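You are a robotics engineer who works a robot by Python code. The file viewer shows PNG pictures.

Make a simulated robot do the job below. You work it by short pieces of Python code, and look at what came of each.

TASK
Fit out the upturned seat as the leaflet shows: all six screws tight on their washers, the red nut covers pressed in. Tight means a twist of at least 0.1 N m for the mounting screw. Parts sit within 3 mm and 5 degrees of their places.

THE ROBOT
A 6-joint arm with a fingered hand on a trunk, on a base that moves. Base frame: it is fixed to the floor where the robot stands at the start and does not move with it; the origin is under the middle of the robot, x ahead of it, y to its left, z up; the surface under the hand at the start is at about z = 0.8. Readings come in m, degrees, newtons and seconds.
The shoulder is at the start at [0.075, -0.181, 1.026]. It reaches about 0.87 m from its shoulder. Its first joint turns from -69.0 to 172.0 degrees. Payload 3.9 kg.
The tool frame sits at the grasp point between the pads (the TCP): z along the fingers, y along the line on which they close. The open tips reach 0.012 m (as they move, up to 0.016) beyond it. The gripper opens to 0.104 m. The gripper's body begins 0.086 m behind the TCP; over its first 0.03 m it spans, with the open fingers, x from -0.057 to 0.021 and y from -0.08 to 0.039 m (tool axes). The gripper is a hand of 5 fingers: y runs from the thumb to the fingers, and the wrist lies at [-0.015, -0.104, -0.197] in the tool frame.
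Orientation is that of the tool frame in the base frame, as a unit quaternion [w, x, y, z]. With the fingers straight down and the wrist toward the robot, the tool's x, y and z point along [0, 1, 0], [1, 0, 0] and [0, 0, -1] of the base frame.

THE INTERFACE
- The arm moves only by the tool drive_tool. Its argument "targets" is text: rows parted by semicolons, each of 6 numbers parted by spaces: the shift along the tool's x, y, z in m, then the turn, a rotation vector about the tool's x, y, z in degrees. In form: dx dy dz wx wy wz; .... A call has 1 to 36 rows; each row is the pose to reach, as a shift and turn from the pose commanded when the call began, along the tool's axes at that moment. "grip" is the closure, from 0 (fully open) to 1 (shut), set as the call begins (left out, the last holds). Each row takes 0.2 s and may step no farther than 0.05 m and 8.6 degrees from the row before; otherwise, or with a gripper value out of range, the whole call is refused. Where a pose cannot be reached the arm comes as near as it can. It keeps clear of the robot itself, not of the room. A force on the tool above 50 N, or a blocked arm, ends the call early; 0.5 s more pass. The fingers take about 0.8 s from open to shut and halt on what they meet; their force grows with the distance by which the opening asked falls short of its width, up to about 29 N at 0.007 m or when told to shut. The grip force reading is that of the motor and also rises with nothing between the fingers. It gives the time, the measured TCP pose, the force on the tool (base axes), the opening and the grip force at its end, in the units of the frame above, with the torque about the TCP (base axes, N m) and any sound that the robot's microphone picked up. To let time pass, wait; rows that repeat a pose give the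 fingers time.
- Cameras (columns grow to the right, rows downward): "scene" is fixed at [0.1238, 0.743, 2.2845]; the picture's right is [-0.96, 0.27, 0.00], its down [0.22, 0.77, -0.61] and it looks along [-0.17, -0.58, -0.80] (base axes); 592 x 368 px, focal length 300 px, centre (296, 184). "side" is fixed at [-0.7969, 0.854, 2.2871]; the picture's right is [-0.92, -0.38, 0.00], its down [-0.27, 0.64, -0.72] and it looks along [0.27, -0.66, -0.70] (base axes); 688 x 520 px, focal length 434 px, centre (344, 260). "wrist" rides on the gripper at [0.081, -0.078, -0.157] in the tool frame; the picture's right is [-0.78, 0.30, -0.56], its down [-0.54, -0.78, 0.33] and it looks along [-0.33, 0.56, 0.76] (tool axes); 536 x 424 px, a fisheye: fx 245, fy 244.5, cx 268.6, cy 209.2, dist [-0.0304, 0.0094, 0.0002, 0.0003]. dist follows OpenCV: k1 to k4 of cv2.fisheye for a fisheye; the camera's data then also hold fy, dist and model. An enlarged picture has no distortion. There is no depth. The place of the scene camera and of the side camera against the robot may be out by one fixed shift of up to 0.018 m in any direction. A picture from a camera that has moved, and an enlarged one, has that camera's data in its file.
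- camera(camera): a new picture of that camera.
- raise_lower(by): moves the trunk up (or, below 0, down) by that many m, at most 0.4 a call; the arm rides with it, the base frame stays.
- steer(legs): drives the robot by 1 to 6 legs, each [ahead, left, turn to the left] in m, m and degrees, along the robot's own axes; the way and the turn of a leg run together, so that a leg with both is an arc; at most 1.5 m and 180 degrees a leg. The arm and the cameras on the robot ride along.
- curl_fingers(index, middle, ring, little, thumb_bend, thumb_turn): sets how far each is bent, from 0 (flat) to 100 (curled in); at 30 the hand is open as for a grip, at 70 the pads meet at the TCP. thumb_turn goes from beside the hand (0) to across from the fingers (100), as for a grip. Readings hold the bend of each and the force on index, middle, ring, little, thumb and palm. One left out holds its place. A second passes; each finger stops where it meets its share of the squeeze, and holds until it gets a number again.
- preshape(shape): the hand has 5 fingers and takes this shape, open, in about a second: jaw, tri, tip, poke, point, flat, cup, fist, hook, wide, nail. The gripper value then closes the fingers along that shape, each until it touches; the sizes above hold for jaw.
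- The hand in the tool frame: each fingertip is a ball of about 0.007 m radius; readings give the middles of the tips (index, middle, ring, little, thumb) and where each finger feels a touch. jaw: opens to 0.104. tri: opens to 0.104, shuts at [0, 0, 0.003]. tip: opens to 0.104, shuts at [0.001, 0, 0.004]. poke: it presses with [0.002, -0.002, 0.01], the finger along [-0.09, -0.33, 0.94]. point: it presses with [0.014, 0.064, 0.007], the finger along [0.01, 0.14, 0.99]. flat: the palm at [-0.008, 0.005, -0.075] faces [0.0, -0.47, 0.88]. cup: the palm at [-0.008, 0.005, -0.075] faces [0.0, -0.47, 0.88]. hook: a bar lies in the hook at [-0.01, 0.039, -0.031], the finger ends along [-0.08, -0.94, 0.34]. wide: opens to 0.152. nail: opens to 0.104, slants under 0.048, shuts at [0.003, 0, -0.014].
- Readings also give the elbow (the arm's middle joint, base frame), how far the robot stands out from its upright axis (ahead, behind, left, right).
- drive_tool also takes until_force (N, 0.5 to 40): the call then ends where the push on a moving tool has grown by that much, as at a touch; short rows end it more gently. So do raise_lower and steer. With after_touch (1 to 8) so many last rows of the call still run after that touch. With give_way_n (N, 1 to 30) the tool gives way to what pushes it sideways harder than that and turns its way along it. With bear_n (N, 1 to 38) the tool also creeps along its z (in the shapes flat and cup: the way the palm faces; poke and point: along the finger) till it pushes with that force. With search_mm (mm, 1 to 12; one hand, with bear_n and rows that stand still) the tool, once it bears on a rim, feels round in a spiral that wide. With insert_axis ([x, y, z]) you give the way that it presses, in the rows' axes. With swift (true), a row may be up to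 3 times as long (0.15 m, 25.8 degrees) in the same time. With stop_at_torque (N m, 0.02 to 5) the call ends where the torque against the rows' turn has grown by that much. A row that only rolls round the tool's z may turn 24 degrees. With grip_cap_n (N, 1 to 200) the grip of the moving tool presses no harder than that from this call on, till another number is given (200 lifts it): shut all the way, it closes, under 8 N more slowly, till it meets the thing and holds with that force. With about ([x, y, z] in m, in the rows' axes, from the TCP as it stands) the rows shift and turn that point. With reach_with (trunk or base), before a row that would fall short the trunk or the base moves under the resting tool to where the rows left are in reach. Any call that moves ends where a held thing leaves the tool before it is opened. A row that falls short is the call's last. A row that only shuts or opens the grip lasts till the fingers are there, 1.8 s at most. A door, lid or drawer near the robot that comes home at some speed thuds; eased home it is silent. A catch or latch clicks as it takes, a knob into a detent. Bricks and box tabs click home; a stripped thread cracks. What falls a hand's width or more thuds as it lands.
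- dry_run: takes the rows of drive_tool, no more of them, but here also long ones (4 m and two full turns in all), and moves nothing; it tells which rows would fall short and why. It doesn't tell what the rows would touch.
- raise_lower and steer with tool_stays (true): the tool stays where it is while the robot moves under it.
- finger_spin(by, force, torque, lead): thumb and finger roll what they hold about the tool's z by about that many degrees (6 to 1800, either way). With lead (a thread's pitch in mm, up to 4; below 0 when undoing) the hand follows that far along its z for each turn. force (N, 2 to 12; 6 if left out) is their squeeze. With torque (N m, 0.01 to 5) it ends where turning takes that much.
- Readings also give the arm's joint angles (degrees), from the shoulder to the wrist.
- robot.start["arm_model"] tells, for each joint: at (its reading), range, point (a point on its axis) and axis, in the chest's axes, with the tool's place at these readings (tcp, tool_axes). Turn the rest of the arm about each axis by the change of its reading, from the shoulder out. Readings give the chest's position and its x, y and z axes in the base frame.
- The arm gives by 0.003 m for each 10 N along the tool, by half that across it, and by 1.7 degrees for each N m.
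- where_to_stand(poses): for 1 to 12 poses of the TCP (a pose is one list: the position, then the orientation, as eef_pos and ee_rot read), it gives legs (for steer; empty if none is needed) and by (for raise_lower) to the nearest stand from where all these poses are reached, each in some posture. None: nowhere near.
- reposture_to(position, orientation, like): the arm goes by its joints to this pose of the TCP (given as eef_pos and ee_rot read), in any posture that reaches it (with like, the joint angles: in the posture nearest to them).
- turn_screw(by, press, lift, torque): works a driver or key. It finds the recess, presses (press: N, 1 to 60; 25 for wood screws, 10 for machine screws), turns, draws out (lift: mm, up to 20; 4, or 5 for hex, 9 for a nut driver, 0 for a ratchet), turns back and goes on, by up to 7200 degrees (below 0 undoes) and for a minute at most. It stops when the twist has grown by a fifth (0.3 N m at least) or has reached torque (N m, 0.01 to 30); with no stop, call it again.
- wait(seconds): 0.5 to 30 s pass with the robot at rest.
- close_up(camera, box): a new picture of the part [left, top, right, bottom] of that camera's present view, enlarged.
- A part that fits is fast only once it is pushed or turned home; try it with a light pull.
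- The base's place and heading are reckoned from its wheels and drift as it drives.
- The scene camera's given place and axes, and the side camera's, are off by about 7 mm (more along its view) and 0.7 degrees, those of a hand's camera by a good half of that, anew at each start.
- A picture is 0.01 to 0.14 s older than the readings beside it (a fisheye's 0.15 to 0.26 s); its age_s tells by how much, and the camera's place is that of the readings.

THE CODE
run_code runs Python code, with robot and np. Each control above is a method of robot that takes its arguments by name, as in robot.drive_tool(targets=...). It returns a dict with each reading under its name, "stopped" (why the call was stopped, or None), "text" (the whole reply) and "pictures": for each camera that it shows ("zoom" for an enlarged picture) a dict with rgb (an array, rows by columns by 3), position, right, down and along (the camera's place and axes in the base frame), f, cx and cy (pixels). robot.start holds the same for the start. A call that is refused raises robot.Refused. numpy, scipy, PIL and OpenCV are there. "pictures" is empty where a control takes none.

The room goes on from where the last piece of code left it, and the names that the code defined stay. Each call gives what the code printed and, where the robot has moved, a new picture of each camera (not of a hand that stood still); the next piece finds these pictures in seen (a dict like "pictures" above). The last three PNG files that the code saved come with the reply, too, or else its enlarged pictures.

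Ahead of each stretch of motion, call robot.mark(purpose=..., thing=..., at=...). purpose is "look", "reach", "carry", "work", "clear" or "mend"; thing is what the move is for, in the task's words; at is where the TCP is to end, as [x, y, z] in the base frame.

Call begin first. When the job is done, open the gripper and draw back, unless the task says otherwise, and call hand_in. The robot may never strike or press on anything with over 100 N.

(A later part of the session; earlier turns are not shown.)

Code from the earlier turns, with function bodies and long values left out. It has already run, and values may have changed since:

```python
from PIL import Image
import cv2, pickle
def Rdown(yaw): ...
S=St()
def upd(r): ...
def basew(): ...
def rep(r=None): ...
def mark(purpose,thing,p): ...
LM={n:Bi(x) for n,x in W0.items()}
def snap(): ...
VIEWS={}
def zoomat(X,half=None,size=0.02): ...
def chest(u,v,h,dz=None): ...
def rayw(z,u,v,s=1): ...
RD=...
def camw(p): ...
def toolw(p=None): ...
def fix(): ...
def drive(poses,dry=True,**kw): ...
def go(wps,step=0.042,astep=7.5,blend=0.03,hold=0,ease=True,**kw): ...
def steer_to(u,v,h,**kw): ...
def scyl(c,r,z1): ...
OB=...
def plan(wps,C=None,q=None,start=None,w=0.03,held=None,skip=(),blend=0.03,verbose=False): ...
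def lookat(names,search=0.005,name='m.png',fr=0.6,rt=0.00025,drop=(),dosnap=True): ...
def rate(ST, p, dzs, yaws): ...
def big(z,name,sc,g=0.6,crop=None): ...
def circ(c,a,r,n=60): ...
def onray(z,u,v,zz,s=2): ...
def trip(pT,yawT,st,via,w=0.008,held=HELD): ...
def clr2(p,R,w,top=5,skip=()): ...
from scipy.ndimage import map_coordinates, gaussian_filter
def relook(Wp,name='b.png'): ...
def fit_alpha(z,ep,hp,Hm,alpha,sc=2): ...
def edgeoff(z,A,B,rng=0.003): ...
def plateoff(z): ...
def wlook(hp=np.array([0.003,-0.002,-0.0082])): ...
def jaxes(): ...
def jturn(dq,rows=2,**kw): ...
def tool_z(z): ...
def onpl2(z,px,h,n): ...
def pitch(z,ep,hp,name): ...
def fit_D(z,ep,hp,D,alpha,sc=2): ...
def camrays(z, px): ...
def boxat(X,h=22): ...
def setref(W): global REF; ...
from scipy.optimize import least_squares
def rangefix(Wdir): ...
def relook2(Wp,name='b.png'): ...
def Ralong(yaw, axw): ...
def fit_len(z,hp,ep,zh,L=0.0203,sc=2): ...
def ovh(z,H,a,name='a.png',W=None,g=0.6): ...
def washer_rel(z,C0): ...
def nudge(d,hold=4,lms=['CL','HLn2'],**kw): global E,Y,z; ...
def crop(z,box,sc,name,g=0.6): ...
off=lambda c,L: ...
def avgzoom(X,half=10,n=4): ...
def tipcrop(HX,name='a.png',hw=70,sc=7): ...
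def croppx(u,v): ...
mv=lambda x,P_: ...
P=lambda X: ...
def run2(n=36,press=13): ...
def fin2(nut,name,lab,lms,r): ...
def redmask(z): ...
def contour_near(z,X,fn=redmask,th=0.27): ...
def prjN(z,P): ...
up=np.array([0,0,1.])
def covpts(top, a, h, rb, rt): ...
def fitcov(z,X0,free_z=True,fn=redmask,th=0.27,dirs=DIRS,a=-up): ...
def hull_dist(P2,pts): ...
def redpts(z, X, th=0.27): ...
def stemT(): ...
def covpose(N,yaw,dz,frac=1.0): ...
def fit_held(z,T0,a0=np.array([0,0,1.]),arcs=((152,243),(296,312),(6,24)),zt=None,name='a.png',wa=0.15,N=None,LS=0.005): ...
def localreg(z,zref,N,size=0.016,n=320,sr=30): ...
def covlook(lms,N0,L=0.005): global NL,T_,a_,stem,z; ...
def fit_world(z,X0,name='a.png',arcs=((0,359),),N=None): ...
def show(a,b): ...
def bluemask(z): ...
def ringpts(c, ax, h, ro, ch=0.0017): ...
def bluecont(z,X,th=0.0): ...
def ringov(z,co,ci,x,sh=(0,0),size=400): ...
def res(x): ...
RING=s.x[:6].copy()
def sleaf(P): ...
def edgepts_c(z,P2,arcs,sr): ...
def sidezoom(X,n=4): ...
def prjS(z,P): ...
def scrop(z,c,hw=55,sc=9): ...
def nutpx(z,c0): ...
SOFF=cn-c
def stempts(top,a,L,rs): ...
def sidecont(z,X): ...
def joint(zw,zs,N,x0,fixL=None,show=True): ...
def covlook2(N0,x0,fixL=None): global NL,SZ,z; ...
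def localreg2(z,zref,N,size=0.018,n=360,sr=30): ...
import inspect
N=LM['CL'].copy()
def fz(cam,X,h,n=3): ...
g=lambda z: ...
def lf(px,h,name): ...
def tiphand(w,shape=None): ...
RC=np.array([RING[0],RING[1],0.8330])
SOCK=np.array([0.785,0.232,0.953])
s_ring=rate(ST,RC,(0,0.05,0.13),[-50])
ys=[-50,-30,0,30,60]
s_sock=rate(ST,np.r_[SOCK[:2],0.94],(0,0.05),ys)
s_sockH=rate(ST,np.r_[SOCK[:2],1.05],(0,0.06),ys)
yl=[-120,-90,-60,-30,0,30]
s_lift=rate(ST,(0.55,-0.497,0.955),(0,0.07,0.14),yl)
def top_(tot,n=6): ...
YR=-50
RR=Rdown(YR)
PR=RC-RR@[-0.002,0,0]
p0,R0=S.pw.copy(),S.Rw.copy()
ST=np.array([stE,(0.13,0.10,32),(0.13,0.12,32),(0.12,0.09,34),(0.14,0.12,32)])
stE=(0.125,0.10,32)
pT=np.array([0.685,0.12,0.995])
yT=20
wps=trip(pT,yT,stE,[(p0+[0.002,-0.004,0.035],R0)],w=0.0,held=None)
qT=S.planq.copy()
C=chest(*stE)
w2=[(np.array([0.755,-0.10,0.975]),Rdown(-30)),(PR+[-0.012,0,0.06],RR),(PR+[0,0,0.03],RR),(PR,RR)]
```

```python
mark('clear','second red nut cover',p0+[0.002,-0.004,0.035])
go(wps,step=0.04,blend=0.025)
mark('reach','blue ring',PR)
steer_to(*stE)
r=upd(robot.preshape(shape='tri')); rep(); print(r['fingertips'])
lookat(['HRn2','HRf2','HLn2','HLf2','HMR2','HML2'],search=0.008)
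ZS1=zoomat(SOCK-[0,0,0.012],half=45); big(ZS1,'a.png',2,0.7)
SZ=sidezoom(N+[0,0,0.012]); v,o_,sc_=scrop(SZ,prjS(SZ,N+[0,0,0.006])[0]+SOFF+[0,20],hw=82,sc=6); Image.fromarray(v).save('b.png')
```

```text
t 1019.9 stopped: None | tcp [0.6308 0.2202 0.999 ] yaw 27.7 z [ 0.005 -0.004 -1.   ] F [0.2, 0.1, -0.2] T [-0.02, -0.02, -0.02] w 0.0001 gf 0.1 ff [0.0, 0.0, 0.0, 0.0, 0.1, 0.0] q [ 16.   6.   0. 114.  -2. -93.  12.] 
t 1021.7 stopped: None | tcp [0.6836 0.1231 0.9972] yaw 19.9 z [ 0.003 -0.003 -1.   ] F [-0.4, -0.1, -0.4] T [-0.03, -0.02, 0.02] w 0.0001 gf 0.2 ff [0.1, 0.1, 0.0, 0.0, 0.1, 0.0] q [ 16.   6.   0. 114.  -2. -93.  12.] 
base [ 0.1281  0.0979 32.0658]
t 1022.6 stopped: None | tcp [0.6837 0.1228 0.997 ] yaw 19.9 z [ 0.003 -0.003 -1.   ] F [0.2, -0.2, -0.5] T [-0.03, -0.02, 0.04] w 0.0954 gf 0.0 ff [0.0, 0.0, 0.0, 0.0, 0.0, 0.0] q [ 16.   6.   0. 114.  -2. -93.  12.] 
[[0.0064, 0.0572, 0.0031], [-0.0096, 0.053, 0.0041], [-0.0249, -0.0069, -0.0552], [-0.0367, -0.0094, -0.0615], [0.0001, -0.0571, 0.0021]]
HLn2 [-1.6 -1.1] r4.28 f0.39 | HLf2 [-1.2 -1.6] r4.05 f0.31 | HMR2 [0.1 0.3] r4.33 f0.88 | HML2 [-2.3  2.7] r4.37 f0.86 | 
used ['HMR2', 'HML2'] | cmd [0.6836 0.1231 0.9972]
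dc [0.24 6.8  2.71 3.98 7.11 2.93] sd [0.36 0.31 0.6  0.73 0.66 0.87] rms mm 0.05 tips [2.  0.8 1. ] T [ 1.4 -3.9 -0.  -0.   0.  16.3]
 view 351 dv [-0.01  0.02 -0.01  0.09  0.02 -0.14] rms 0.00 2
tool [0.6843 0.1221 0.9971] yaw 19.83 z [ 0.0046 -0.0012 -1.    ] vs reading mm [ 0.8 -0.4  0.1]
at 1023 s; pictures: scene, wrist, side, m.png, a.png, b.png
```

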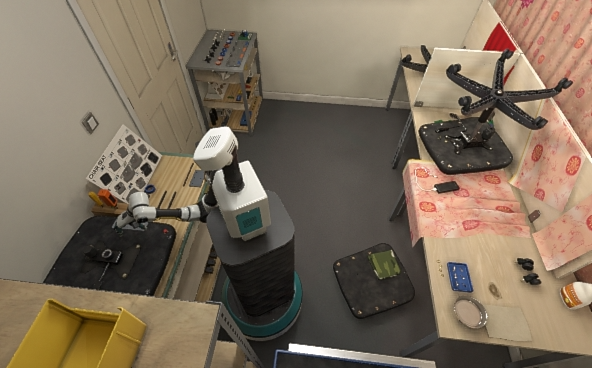

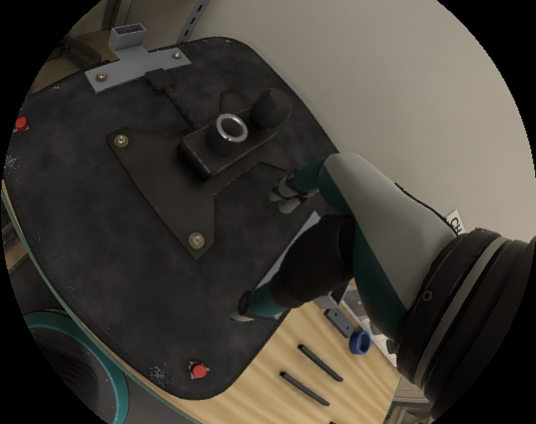

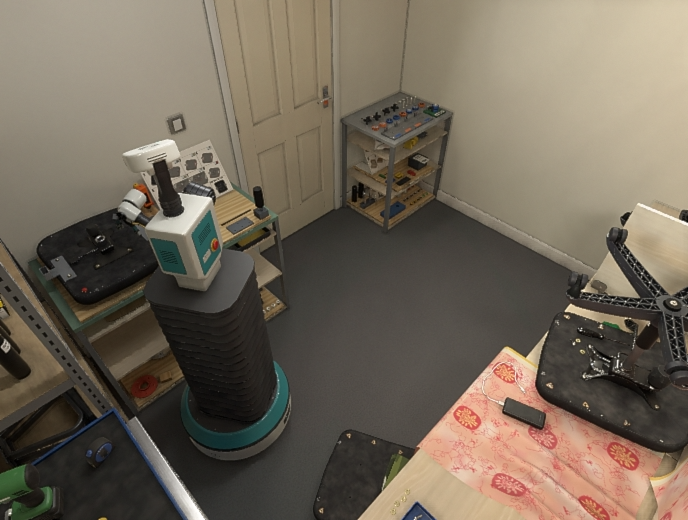

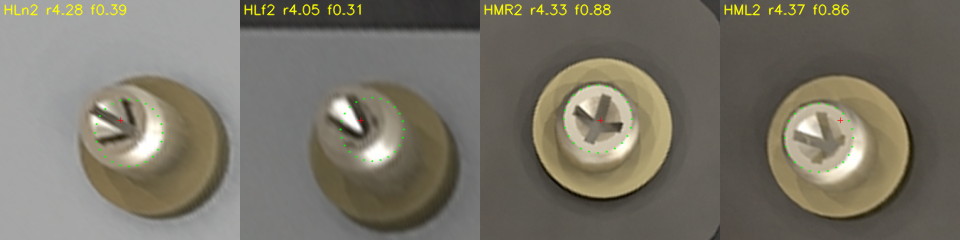

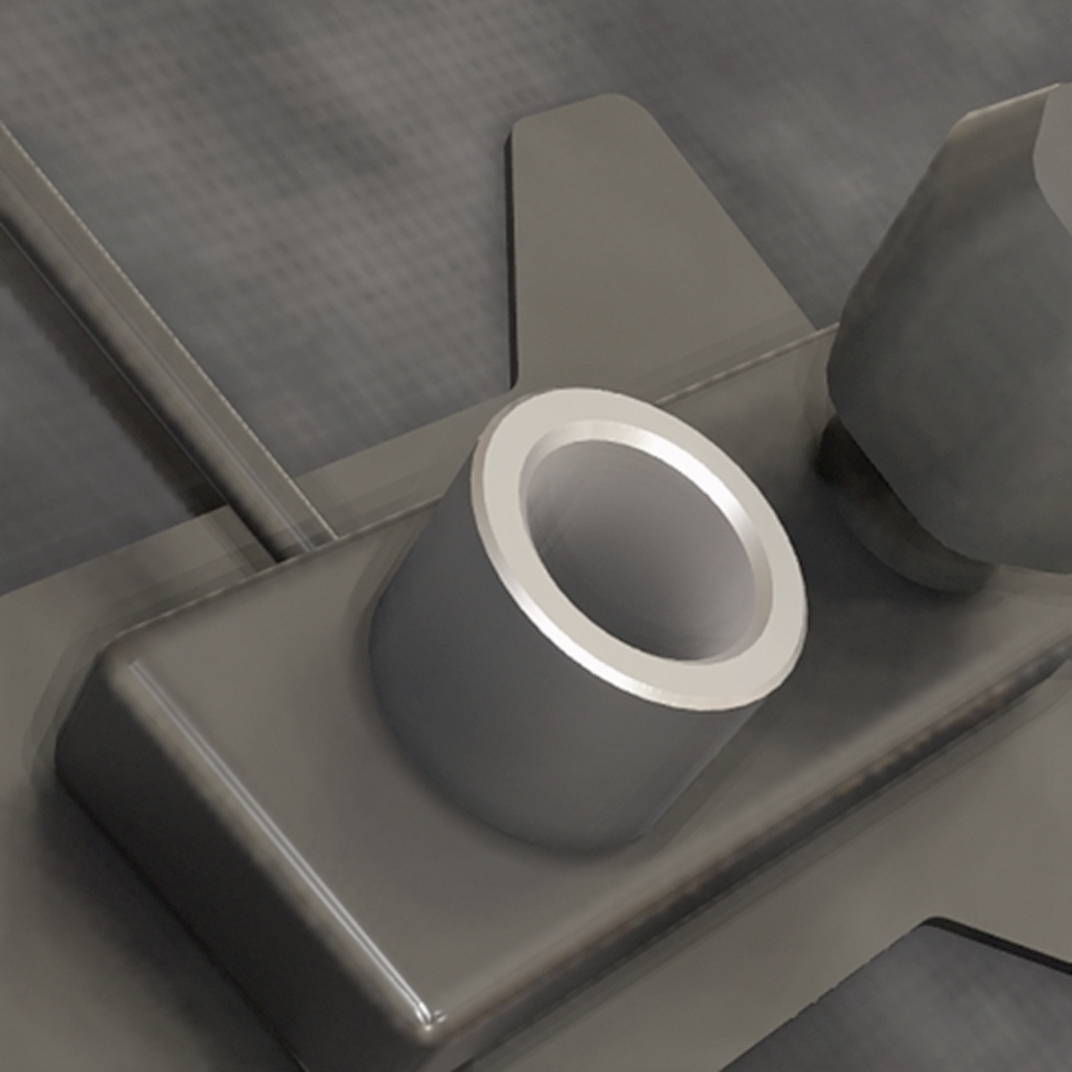

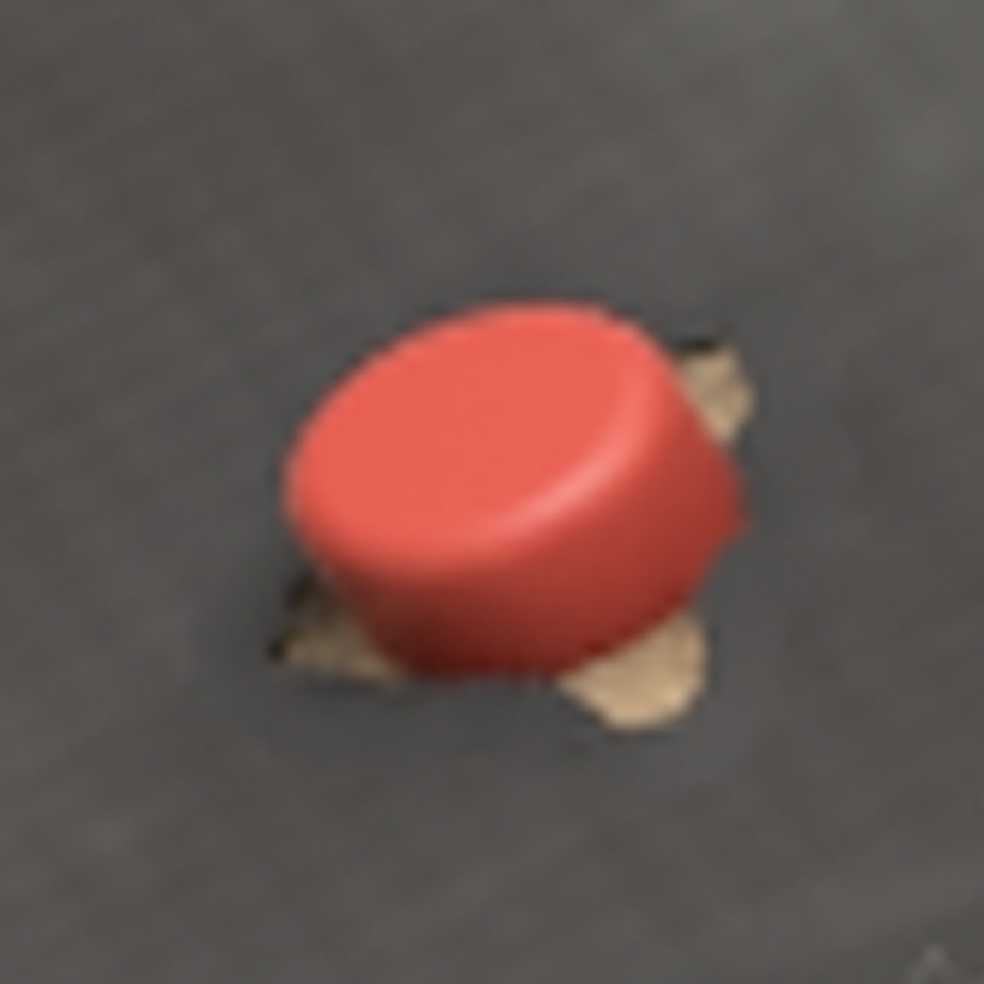

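```python
def circ_edges(z,c,r,angs,sr,sign,chan=None,sig=0.8,thr=2.0,ax=None):
    """edge points along the image normal of the projected circle; sign +1: gets brighter outward, -1: darker outward"""
    im=gaussian_filter((z['rgb'].astype('f4').mean(2) if chan is None else chan),sig)
    e1,e2=(np.array([1.,0,0]),np.array([0,1.,0])) if ax is None else ax
    P=lambda a,rr:c+rr*(np.cos(a)[:,None]*e1+np.sin(a)[:,None]*e2); a=np.radians(np.array(angs,float))
    q=prjN(z,P(a,r)); t=prjN(z,P(a+0.01,r))-q; n=np.c_[t[:,1],-t[:,0]]; n/=np.linalg.norm(n,axis=1)[:,None]; n*=np.sign(((prjN(z,P(a,r*1.05))-q)*n).sum(1))[:,None]
    ts=np.arange(-sr,sr+0.01,0.25); out=[]
    for q_,n_ in zip(q,n):
        v=map_coordinates(im,(q_+ts[:,None]*n_).T[::-1],order=1); g=np.gradient(v)*4*(sign if sign else 1); g=np.abs(g) if not sign else g; k=g.argmax()
        if g[k]>thr and 1<k<len(ts)-2: w=np.clip(g[max(0,k-5):k+6]-g[k]*0.5,0,None); out.append(q_+n_*(ts[max(0,k-5):k+6]@w/w.sum()))
    return np.array(out).reshape(-1,2)
def cdist(z,c,r,pts,a=None): return hull_dist(prjN(z,circ(c,up if a is None else a,r,120)),pts)
def overlay(z,pts,circs,name='a.png',g=0.7):
    v=cv2.resize(np.clip(255*(z['rgb']/255.)**g,0,255).astype('uint8'),None,fx=2,fy=2,interpolation=cv2.INTER_CUBIC)
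    dots=lambda Q,col,r=2:[cv2.circle(v,tuple(((q+.5)*2-.5).round().astype(int).tolist()),r,col,-1) for q in Q]
    for Q in pts: dots(Q,(255,255,0),1)
    for C_,col in circs: dots(prjN(z,C_),col,2)
    Image.fromarray(v).save(name)
c0=onray(ZS1,640,548,0.953); print(c0)
def fit_sock(z,c0,azt=0.953,fixr=None,name='a.png',srs=(7,3),A=None):
    o,_=camw(z); az=np.degrees(np.arctan2(c0[1]-o[1],c0[0]-o[0])); far=az+np.arange(-75,76,3); near=az+180+np.arange(-75,76,3)
    x=np.r_[c0[:2],0.0198,0.0210,0.0152,0.0142,0.0012] if fixr is None else np.r_[c0[:2],fixr]
    for sr in srs:
        c=np.r_[x[:2],azt]; lo=c-[0,0,x[6]]
        E=[circ_edges(z,c,x[2],far,sr,-1),circ_edges(z,lo,x[3],near,sr,-1),circ_edges(z,c,x[4],near,sr,1),circ_edges(z,lo,x[5],far,sr,1)]
        def f(x):
            c=np.r_[x[:2],azt]; lo=c-[0,0,x[6]]
            return np.r_[cdist(z,c,x[2],E[0]),cdist(z,lo,x[3],E[1]),cdist(z,c,x[4],E[2]),cdist(z,lo,x[5],E[3]),(x[3]-x[2]-x[6])/0.00003,(x[4]-x[5]-x[6])/0.00003,(x[2:]-fixr)/0.00002 if fixr is not None else 0]
        s=least_squares(f,x,x_scale=1e-3,loss='cauchy',f_scale=0.5); x=s.x
    print('sock',(x*1000).round(2),'med',np.median(np.abs(s.fun)).round(2),[len(e) for e in E]); c=np.r_[x[:2],azt]
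    if name: overlay(z,E,[(circ(c,up,x[2],40),(255,0,0)),(circ(c,up,x[4],40),(255,0,0)),(circ(np.r_[x[:2],0.922],up,x[3],60),(0,255,255))],name)
    return x
xs=fit_sock(ZS1,c0); print(LM['HMR2'],LM['HML2'])
```

```text
[0.7853 0.2317 0.953 ]
sock [787.26 231.93  20.23  21.24  15.98  14.04   1.01] med 0.16 [51, 51, 51, 50]
[0.6868 0.1567 0.9015] [0.6872 0.3065 0.9018]
at 1023 s; pictures: a.png
```

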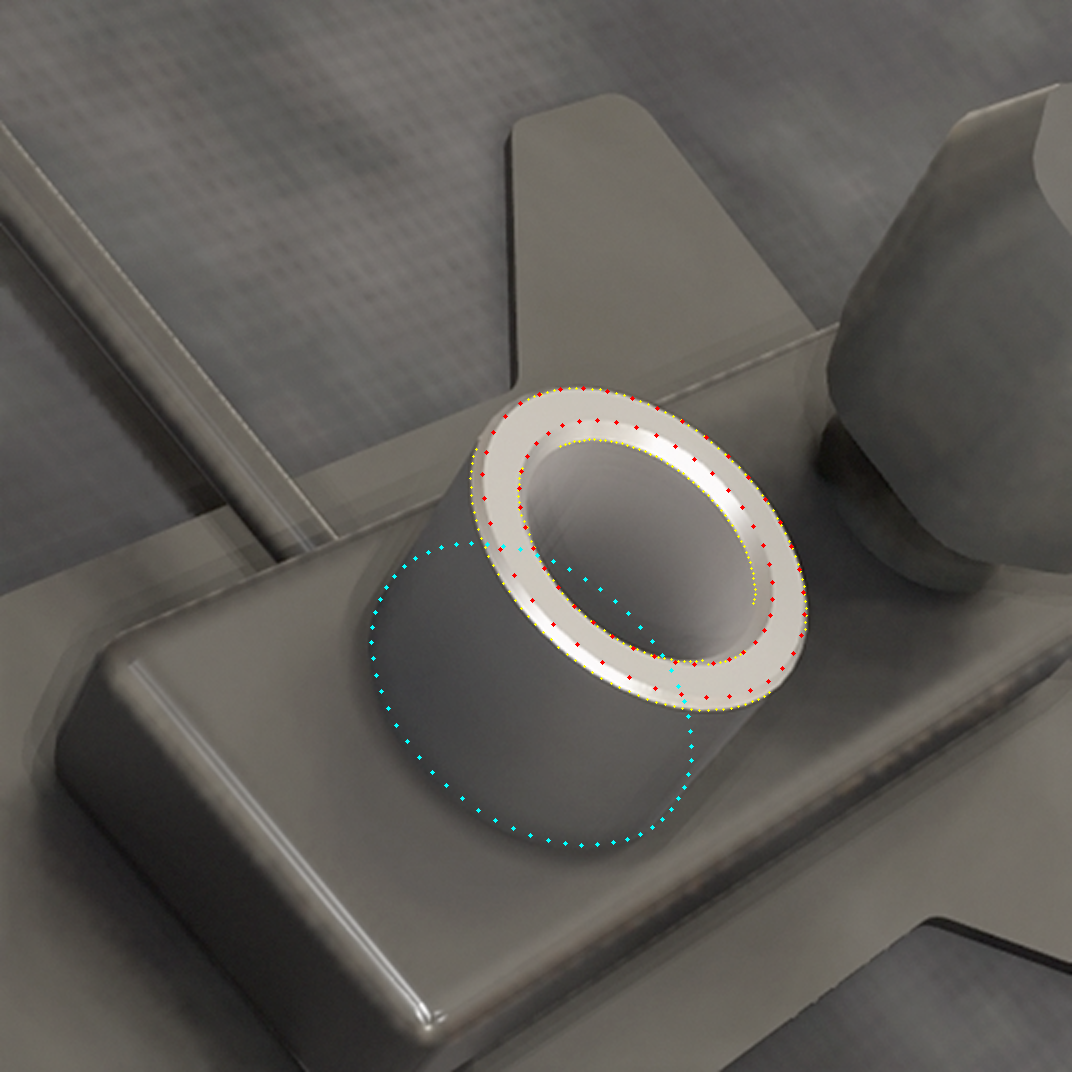

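```python
def fit_sock(z,c0,azt=0.953,fixr=None,name='a.png',srs=(7,3),keep=None,ret=False):
    o,_=camw(z); az=np.degrees(np.arctan2(c0[1]-o[1],c0[0]-o[0])); far=az+np.arange(-75,76,3); near=az+180+np.arange(-75,76,3)
    x=np.r_[c0[:2],0.0210,0.001,0.0143,0.0015] if fixr is None else np.r_[c0[:2],fixr]
    def cs(x):
        c=np.r_[x[:2],azt]; return [(c,x[2]-x[3]),(c-[0,0,x[3]],x[2]),(c,x[4]+x[5]),(c-[0,0,x[5]],x[4])]
    for sr in srs:
        E=[circ_edges(z,*cr,an,sr,sg) for cr,an,sg in zip(cs(x),(far,near,near,far),(-1,-1,1,1))]
        if keep is not None: E=[e[keep(e)] if len(e) else e for e in E]
        f=lambda x:np.concatenate([cdist(z,*cr,e) for cr,e in zip(cs(x),E) if len(e)]+([(x[2:]-fixr)/0.00002] if fixr is not None else []))
        s=least_squares(f,x,x_scale=1e-3,loss='cauchy',f_scale=0.5); x=s.x
    print('sock',(x*1000).round(2),'med',np.median(np.abs(s.fun)).round(2),[len(e) for e in E]); c=np.r_[x[:2],azt]
    if name: overlay(z,E,[(circ(c,up,x[2]-x[3],40),(255,0,0)),(circ(c,up,x[4]+x[5],40),(255,0,0)),(circ(np.r_[x[:2],0.922],up,x[2],60),(0,255,255))],name)
    return (x,E) if ret else x
for zt in(0.953,0.955): xs=fit_sock(ZS1,onray(ZS1,646,545,zt),zt,name=None)
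ZR0=zoomat(RING[:3]+[0,0,0.012],half=22)
w2=[(np.array([0.745,-0.09,0.975]),Rdown(-30)),(PR+[-0.014,0,0.065],RR),(PR+[-0.002,0,0.035],RR)]
print(plan(w2,w=0.034,skip=('table',)))
go(w2,step=0.04,blend=0.03,hold=4,grip=1-66/100,grip_cap_n=200)
lookat(['HRn2','HRf2','HMR2']); ZR1=zoomat(RING[:3]+[0,0,0.012],half=60); big(ZR1,'a.png',2,0.7); print(S.r['fingertips'])
```

```text
sock [787.27 231.95  21.24   1.01  14.47   1.52] med 0.12 [51, 51, 51, 50]
sock [785.17 231.28  21.03   1.    14.32   1.5 ] med 0.12 [51, 51, 51, 50]
n 14 margin 23 err 0.0001 elbow_z 1.02 maxdq 10 det -25..-19 q [ 18.  39.   0.  58.   2. -67.  72.]
    leaf 0.017(tip@13), ring 0.023(tip@13), covh 0.034(tip@13), tubeR 0.036(tip@5)
t 1026.3 stopped: None | tcp [ 0.8173 -0.245   0.8711] yaw -50.1 z [-0.001 -0.003 -1.   ] F [-0.1, -0.8, -0.5] T [0.01, 0.02, -0.01] w 0.0696 gf 0.0 ff [0.0, 0.0, 0.0, 0.0, 0.0, 0.0] q [ 16.  40.   0.  61.   3. -69.  73.] 
   > mean force: [0.09, -0.22, -0.02]

used [] | cmd [ 0.8179 -0.2425  0.868 ]
tool [ 0.8187 -0.2446  0.8677] yaw -50.03 z [ 0.0023 -0.0032 -1.    ] vs reading mm [ 1.3  0.4 -3.4]
[[0.0073, 0.0413, 0.004], [-0.0085, 0.0405, 0.004], [-0.0253, -0.0063, -0.0565], [-0.0368, -0.0075, -0.0605], [0.0001, -0.0423, 0.0035]]
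at 1026 s; pictures: scene, wrist, side, a.png
```

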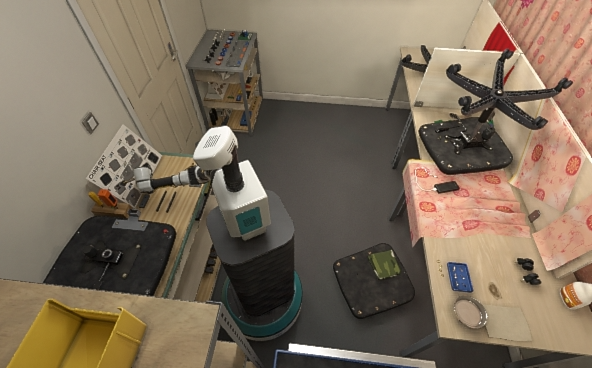

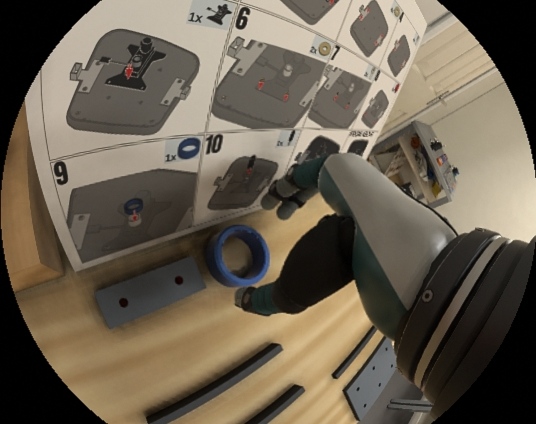

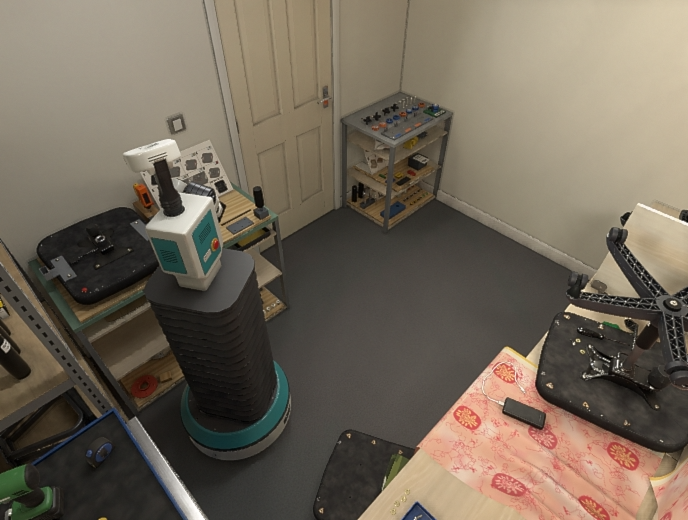

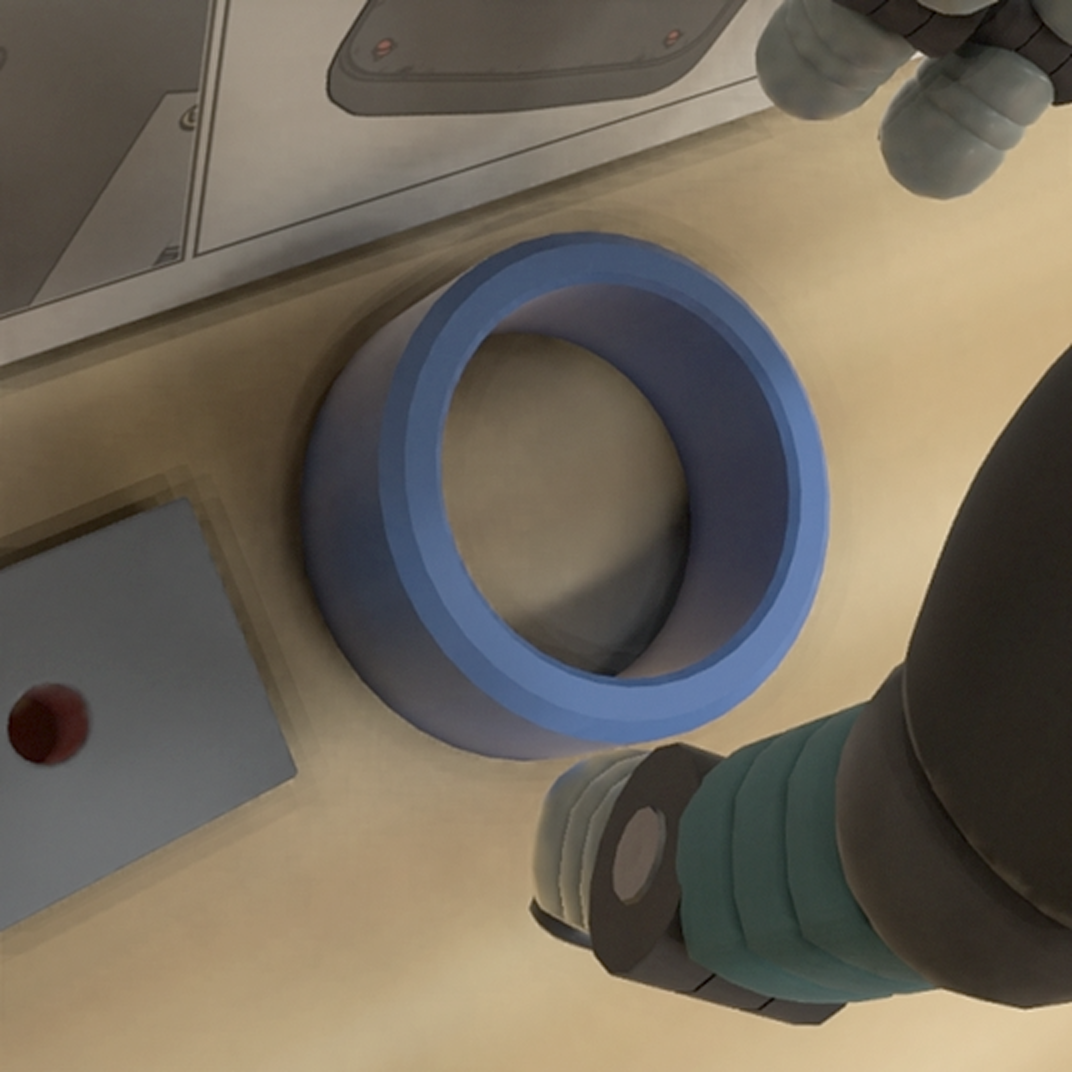

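```python
SOCK=np.array([0.7852,0.2314,0.955]); SOCKR=np.array([0.0210,0.001,0.0143,0.0015])
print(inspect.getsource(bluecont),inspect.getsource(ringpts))
def frame(a): e1=np.cross([0,1.,0],a); e1/=np.linalg.norm(e1); return e1,np.cross(a,e1)
def blue(z):
    im=z['rgb'].astype('f4'); return 300*(im[...,2]-im[...,0])/(im[...,0]+im[...,2]+20)
def fit_ringtop(z,c0,a0=up,free=(),keep=None,name='a.png',srs=(9,3),dims=None,ret=False):
    """c0: centre of the top face. x: centre, tilt(2), r_in, r_top, r_out, chamfer h, height"""
    x0=np.r_[c0,a0[:2]/a0[2],RD if dims is None else dims]; idx=[0,1]+list(free); x=x0.copy(); o,_=camw(z); B=blue(z)
    az=np.degrees(np.arctan2(c0[1]-o[1],c0[0]-o[0])); far=az+np.arange(-70,71,2.5); near=az+180+np.arange(-70,71,2.5)
    def cs(x):
        a=np.r_[x[3:5],1.]; a/=np.linalg.norm(a); c=x[:3]
        return a,[(c,x[5],near,1,'b'),(c,x[5],far,1,'g'),(c-a*x[8],x[7],near,-1,'g'),(c,x[6],near,-1,'g'),(c-a*x[8],x[7],az+np.r_[np.arange(-100,-45,2.5),np.arange(45,100,2.5)],-1,'b'),(c-a*x[9],x[7],az+180+np.arange(-55,56,2.5),-1,'b')]
    for sr in srs:
        a,C_=cs(x); E=[circ_edges(z,c,r,an,sr if k not in(2,3) else min(sr,4),sg,chan=B if ch=='b' else None,ax=frame(a),thr=1.2) for k,(c,r,an,sg,ch) in enumerate(C_)]
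        if keep is not None: E=[e[keep(e)] if len(e) else e for e in E]
        def f(y):
            xx=x.copy(); xx[idx]=y; a,C_=cs(xx); return np.concatenate([cdist(z,c[0],c[1],e,a) for c,e in zip(C_,E) if len(e)])
        s=least_squares(f,x[idx],x_scale=np.array([1e-3]*3+[0.03]*2+[1e-3]*5)[idx],loss='cauchy',f_scale=0.5); x[idx]=s.x
    a,C_=cs(x); print('ring top',(x[:3]*1000).round(2),'axis',a.round(3),'dims',(x[5:]*1000).round(2),'med',np.median(np.abs(s.fun)).round(2),[len(e) for e in E])
    if name: overlay(z,E,[(circ(c[0],a,c[1],36),(255,0,0)) for c in C_[1:4]+C_[5:]],name)
    return (x,a,E) if ret else (x,a)
RD=np.array([0.0214,0.026,0.028,0.002,0.0229])
c0=onray(ZR1,616,486,0.8374); print(c0)
xr,ar=fit_ringtop(ZR1,c0,free=(5,6,7,8,9),srs=(7,4,2.5))
```

```text
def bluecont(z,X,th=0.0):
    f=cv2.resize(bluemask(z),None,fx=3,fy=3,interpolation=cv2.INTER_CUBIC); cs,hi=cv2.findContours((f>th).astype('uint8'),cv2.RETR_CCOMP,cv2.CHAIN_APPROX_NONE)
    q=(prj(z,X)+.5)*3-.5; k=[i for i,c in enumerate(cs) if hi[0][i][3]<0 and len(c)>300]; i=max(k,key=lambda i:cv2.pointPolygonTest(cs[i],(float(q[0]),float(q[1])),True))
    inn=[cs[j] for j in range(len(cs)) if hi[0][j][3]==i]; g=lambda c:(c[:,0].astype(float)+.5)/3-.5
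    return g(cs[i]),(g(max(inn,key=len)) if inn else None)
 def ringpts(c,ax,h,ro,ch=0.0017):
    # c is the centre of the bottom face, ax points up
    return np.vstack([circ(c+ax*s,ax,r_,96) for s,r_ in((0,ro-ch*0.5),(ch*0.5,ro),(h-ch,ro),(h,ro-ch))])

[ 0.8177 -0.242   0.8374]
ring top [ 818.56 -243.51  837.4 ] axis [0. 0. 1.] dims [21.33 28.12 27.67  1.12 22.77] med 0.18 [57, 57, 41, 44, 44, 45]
at 1026 s; pictures: a.png
```

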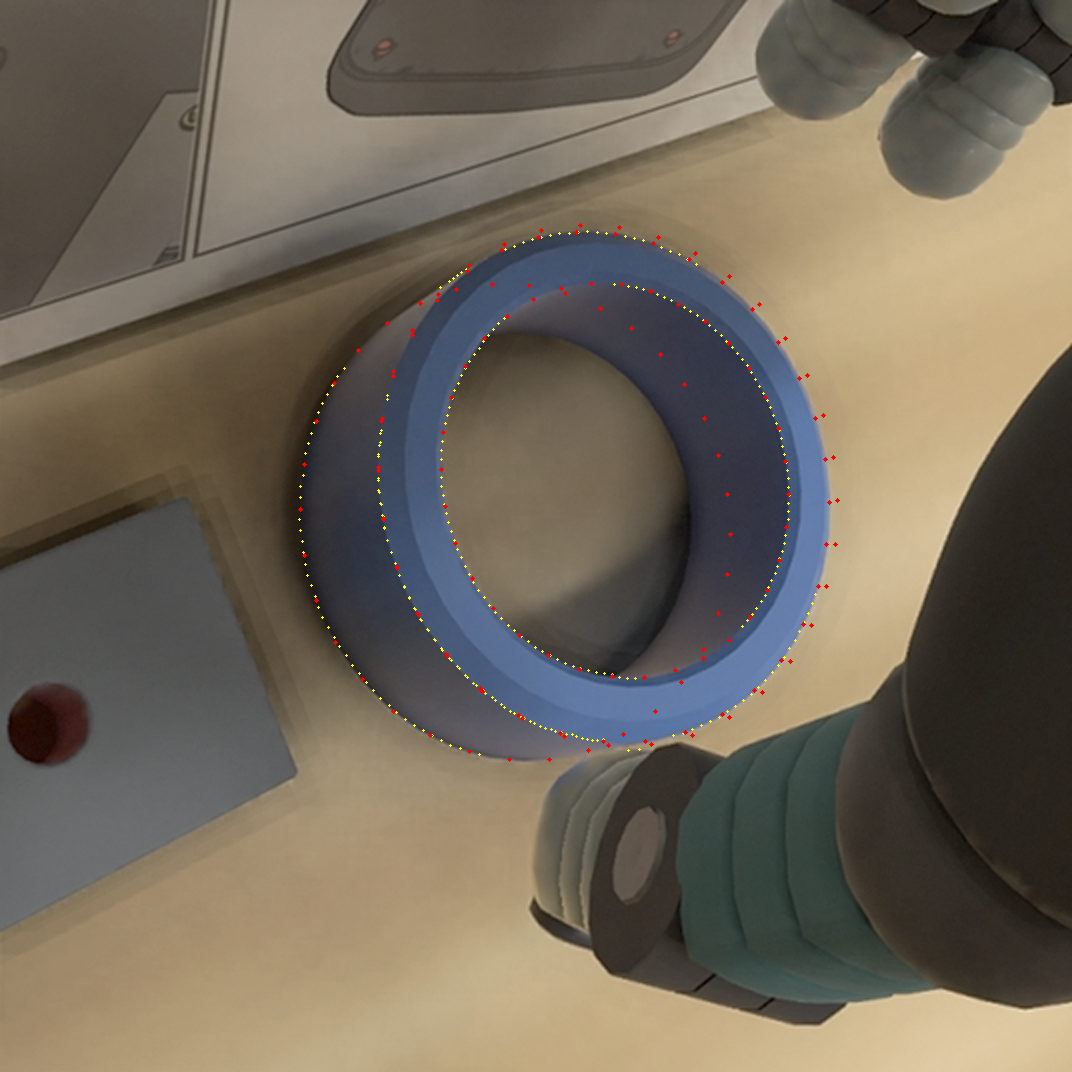

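```python
RD=np.array([0.02133,0.0258,0.0277,0.0017,0.0229])
print([onray(ZR1,*q,0.8145).round(4) for q in((0,370),(400,232),(765,108))],onray(ZR1,296,775,0.8258),onray(ZR1,189,498,0.8258))
RC=np.r_[xr[:2],0.8318]; YR=-54; RR=Rdown(YR); PR=RC-RR@[-0.0003,-0.0005,0]
print(clr2(PR,RR,0.032,skip=('ring',)))
ps=[(PR+[0,0,0.03],Rdown(-52)),(PR+[0,0,0.021],RR),(PR+[0,0,0.012],RR),(PR+[0,0,0.006],RR),(PR+[0,0,0.002],RR)]+[(PR,RR)]*4
r=drive(ps,grip=0.385,until_force=3); snap(); fix()
ZR2=zoomat(RING[:3]+[0,0,0.012],half=66); big(ZR2,'b.png',2,0.7); print(S.r['fingertips'])
```

```text
[array([ 0.8546, -0.1944,  0.8145]), array([ 0.8549, -0.2423,  0.8145]), array([ 0.8549, -0.3011,  0.8145])] [ 0.8053 -0.2028  0.8258] [ 0.8345 -0.2033  0.8258]
covh 3.9(ttip), leaf 5.0(itip), table 6.3(mtip), driver 33.7(cam), rail 58.4(tIP)
t 1028.7 stopped: None | tcp [ 0.8177 -0.2426  0.8351] yaw -53.9 z [-0.002 -0.001 -1.   ] F [0.5, -0.1, -0.5] T [0.0, -0.01, -0.02] w 0.0654 gf 0.0 ff [0.1, 0.0, 0.1, 0.0, 0.0, 0.0] q [ 20.  36.   0.  50.  -3. -64.  76.] 
   > mean force: [-0.14, 0.12, -0.23]
tool [ 0.8184 -0.2426  0.8339] yaw -53.87 z [-0.0033  0.001  -1.    ] vs reading mm [ 0.7  0.  -1.2]
[[0.0077, 0.0386, 0.0036], [-0.0089, 0.0391, 0.0037], [-0.0253, -0.0063, -0.0565], [-0.036, -0.0082, -0.0621], [-0.0002, -0.0396, 0.0035]]
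at 1029 s; pictures: scene, wrist, side, b.png
```

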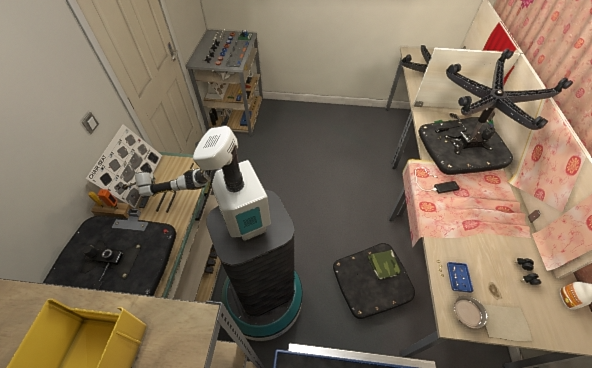

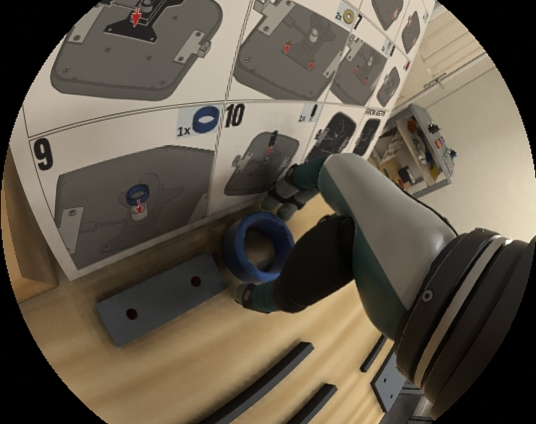

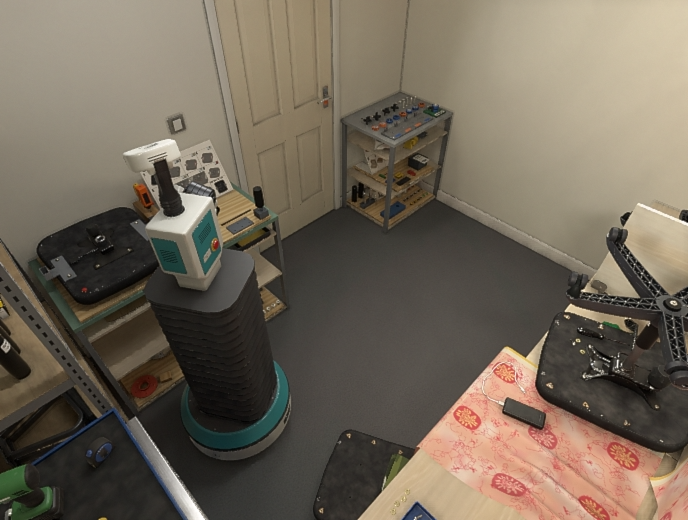

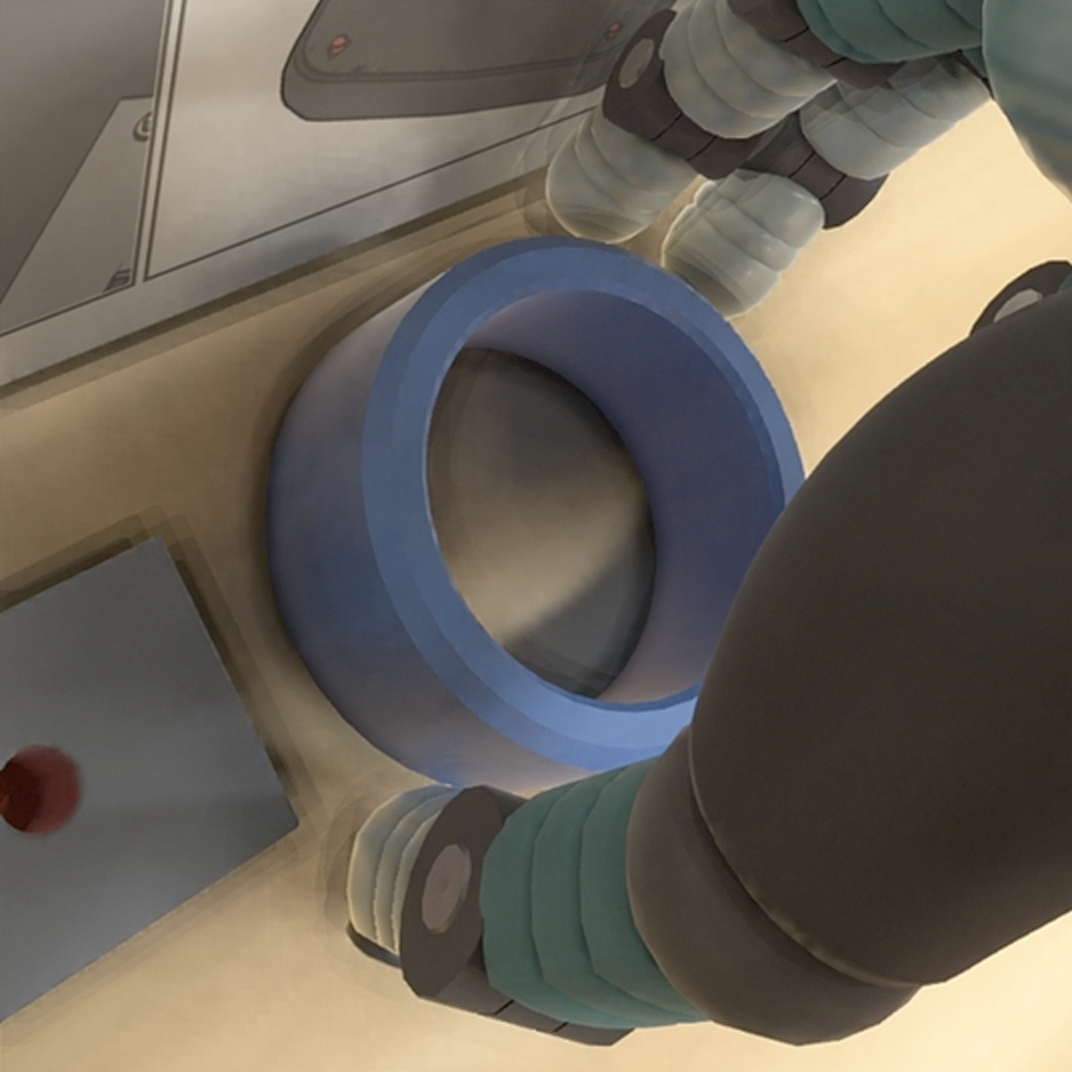

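```python
from matplotlib.path import Path as MP
```

```text
Traceback (most recent call last):
  File "code598", line 1, in <module>
    from matplotlib.path import Path as MP
ModuleNotFoundError: No module named 'matplotlib'
at 1029 s; pictures: none, as the robot has not moved
```

```python
def polykeep(z,poly2):
    # polygon given in 2x pixels of z: kept in camera directions, so it serves for later zooms too
    return np.array([np.array(z['along'])*0+ (toolw(VIEWS[z['view']])[1].T@rayw(z,u,v)[1]) for u,v in poly2])
def keeper(z,D):
    p,R=toolw(VIEWS[z['view']]); o,_=camw(z); Q=prjN(z,o+0.15*D@R.T).astype('f4')
    return lambda E:np.array([cv2.pointPolygonTest(Q,(float(a),float(b)),True)<-3 for a,b in E])
THUMB=polykeep(ZR2,[(340,850),(390,780),(520,770),(650,745),(680,700),(720,580),(800,465),(930,360),(1071,280),(1071,1071),(340,1071)])
xr2,ar2=fit_ringtop(ZR2,np.r_[xr[:2],0.8374],free=(2,),keep=keeper(ZR2,THUMB),srs=(9,4,2.5))
print('in tool',(S.Rw.T@(xr2[:3]-S.pw)*1000).round(2))
```

```text
ring top [ 818.04 -243.38  838.12] axis [0. 0. 1.] dims [21.33 25.8  27.7   1.7  22.9 ] med 0.49 [57, 40, 42, 35, 31, 45]
in tool [-0.79  0.38 -4.27]
at 1029 s; pictures: a.png
```

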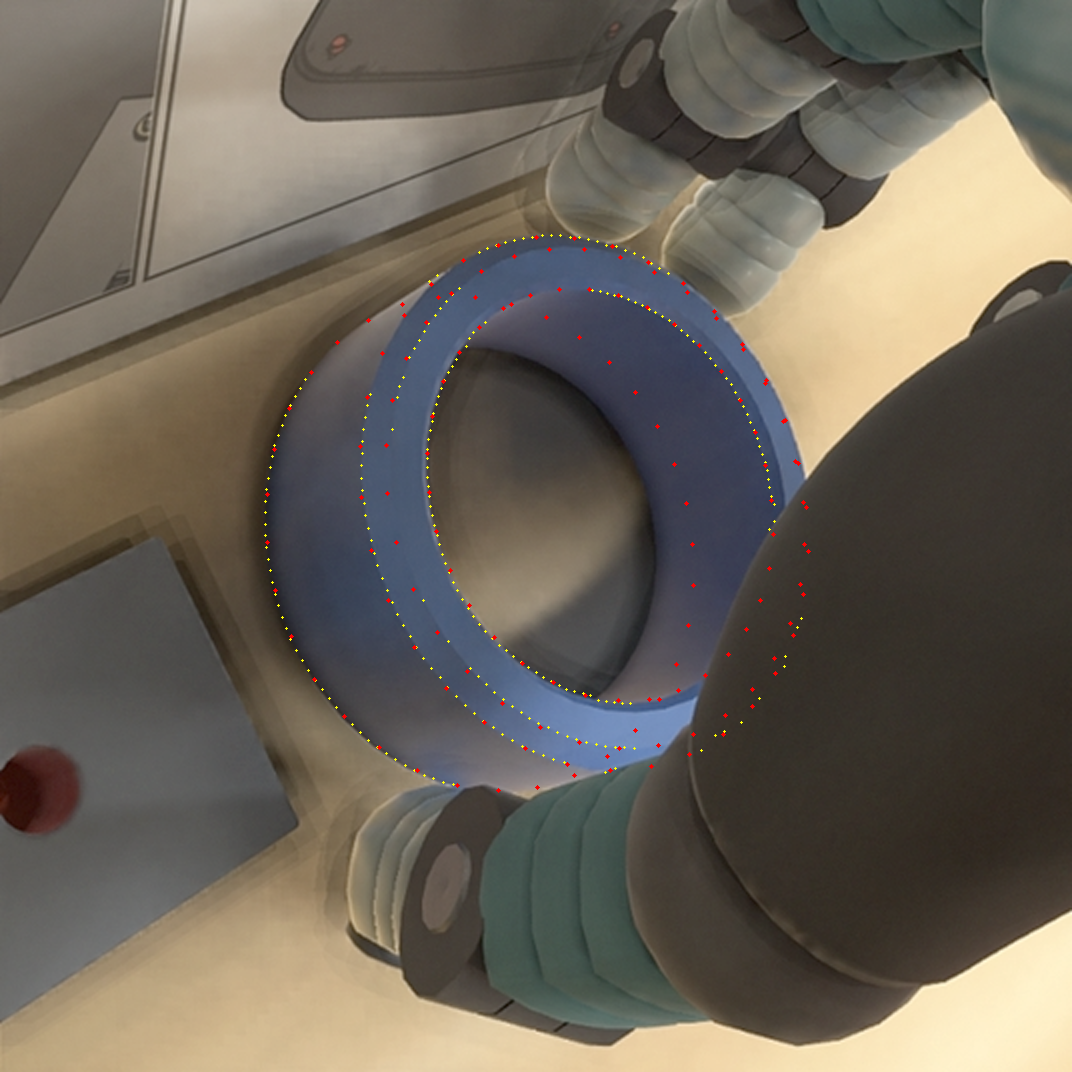

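```python
r=drive([(S.pw,S.Rw)],dry=False,grip=1.0,grip_cap_n=8); print(r['fingertips'],r['touch'])
snap(); fix(); ZR3=zoomat(RING[:3]+[0,0,0.012],half=66); big(ZR3,'b.png',2,0.7)
p_,R_=toolw(VIEWS[ZR2['view']]); print((prjN(ZR2,camw(ZR2)[0]+0.15*THUMB@R_.T)*2).round())
```

```text
t 1030.5 stopped: None | tcp [ 0.8177 -0.2426  0.835 ] yaw -53.9 z [-0.002 -0.001 -1.   ] F [-0.2, 0.2, 0.5] T [0.01, 0.01, -0.03] w 0.0469 gf 8.1 ff [3.9, 3.9, 0.1, 0.1, 7.7, 0.1] q [ 20.  36.   0.  50.  -3. -64.  76.] 
   > mean force: [0.06, -0.14, 0.05]
   > touch: [[0.0084, 0.0251, 0.0044], [-0.0064, 0.0252, 0.0037], -, -, [0.0004, -0.0288, 0.0038]]
[[0.009, 0.0301, 0.0046], [-0.0094, 0.0303, 0.0039], [-0.0246, -0.0075, -0.0614], [-0.0363, -0.0074, -0.0664], [0.0, -0.034, 0.0034]] [[0.0084, 0.0251, 0.0044], [-0.0064, 0.0252, 0.0037], None, None, [0.0004, -0.0288, 0.0038]]
tool [ 0.8184 -0.2427  0.8338] yaw -53.88 z [-0.0035  0.0008 -1.    ] vs reading mm [ 0.7 -0.1 -1.2]
[[ 680. 1700.]
 [ 780. 1560.]
 [1040. 1540.]
 [1300. 1490.]
 [1360. 1400.]
 [1440. 1160.]
 [1600.  930.]
 [1860.  720.]
 [2142.  560.]
 [2142. 2142.]
 [ 680. 2142.]]
at 1030 s; pictures: scene, wrist, side, b.png
```

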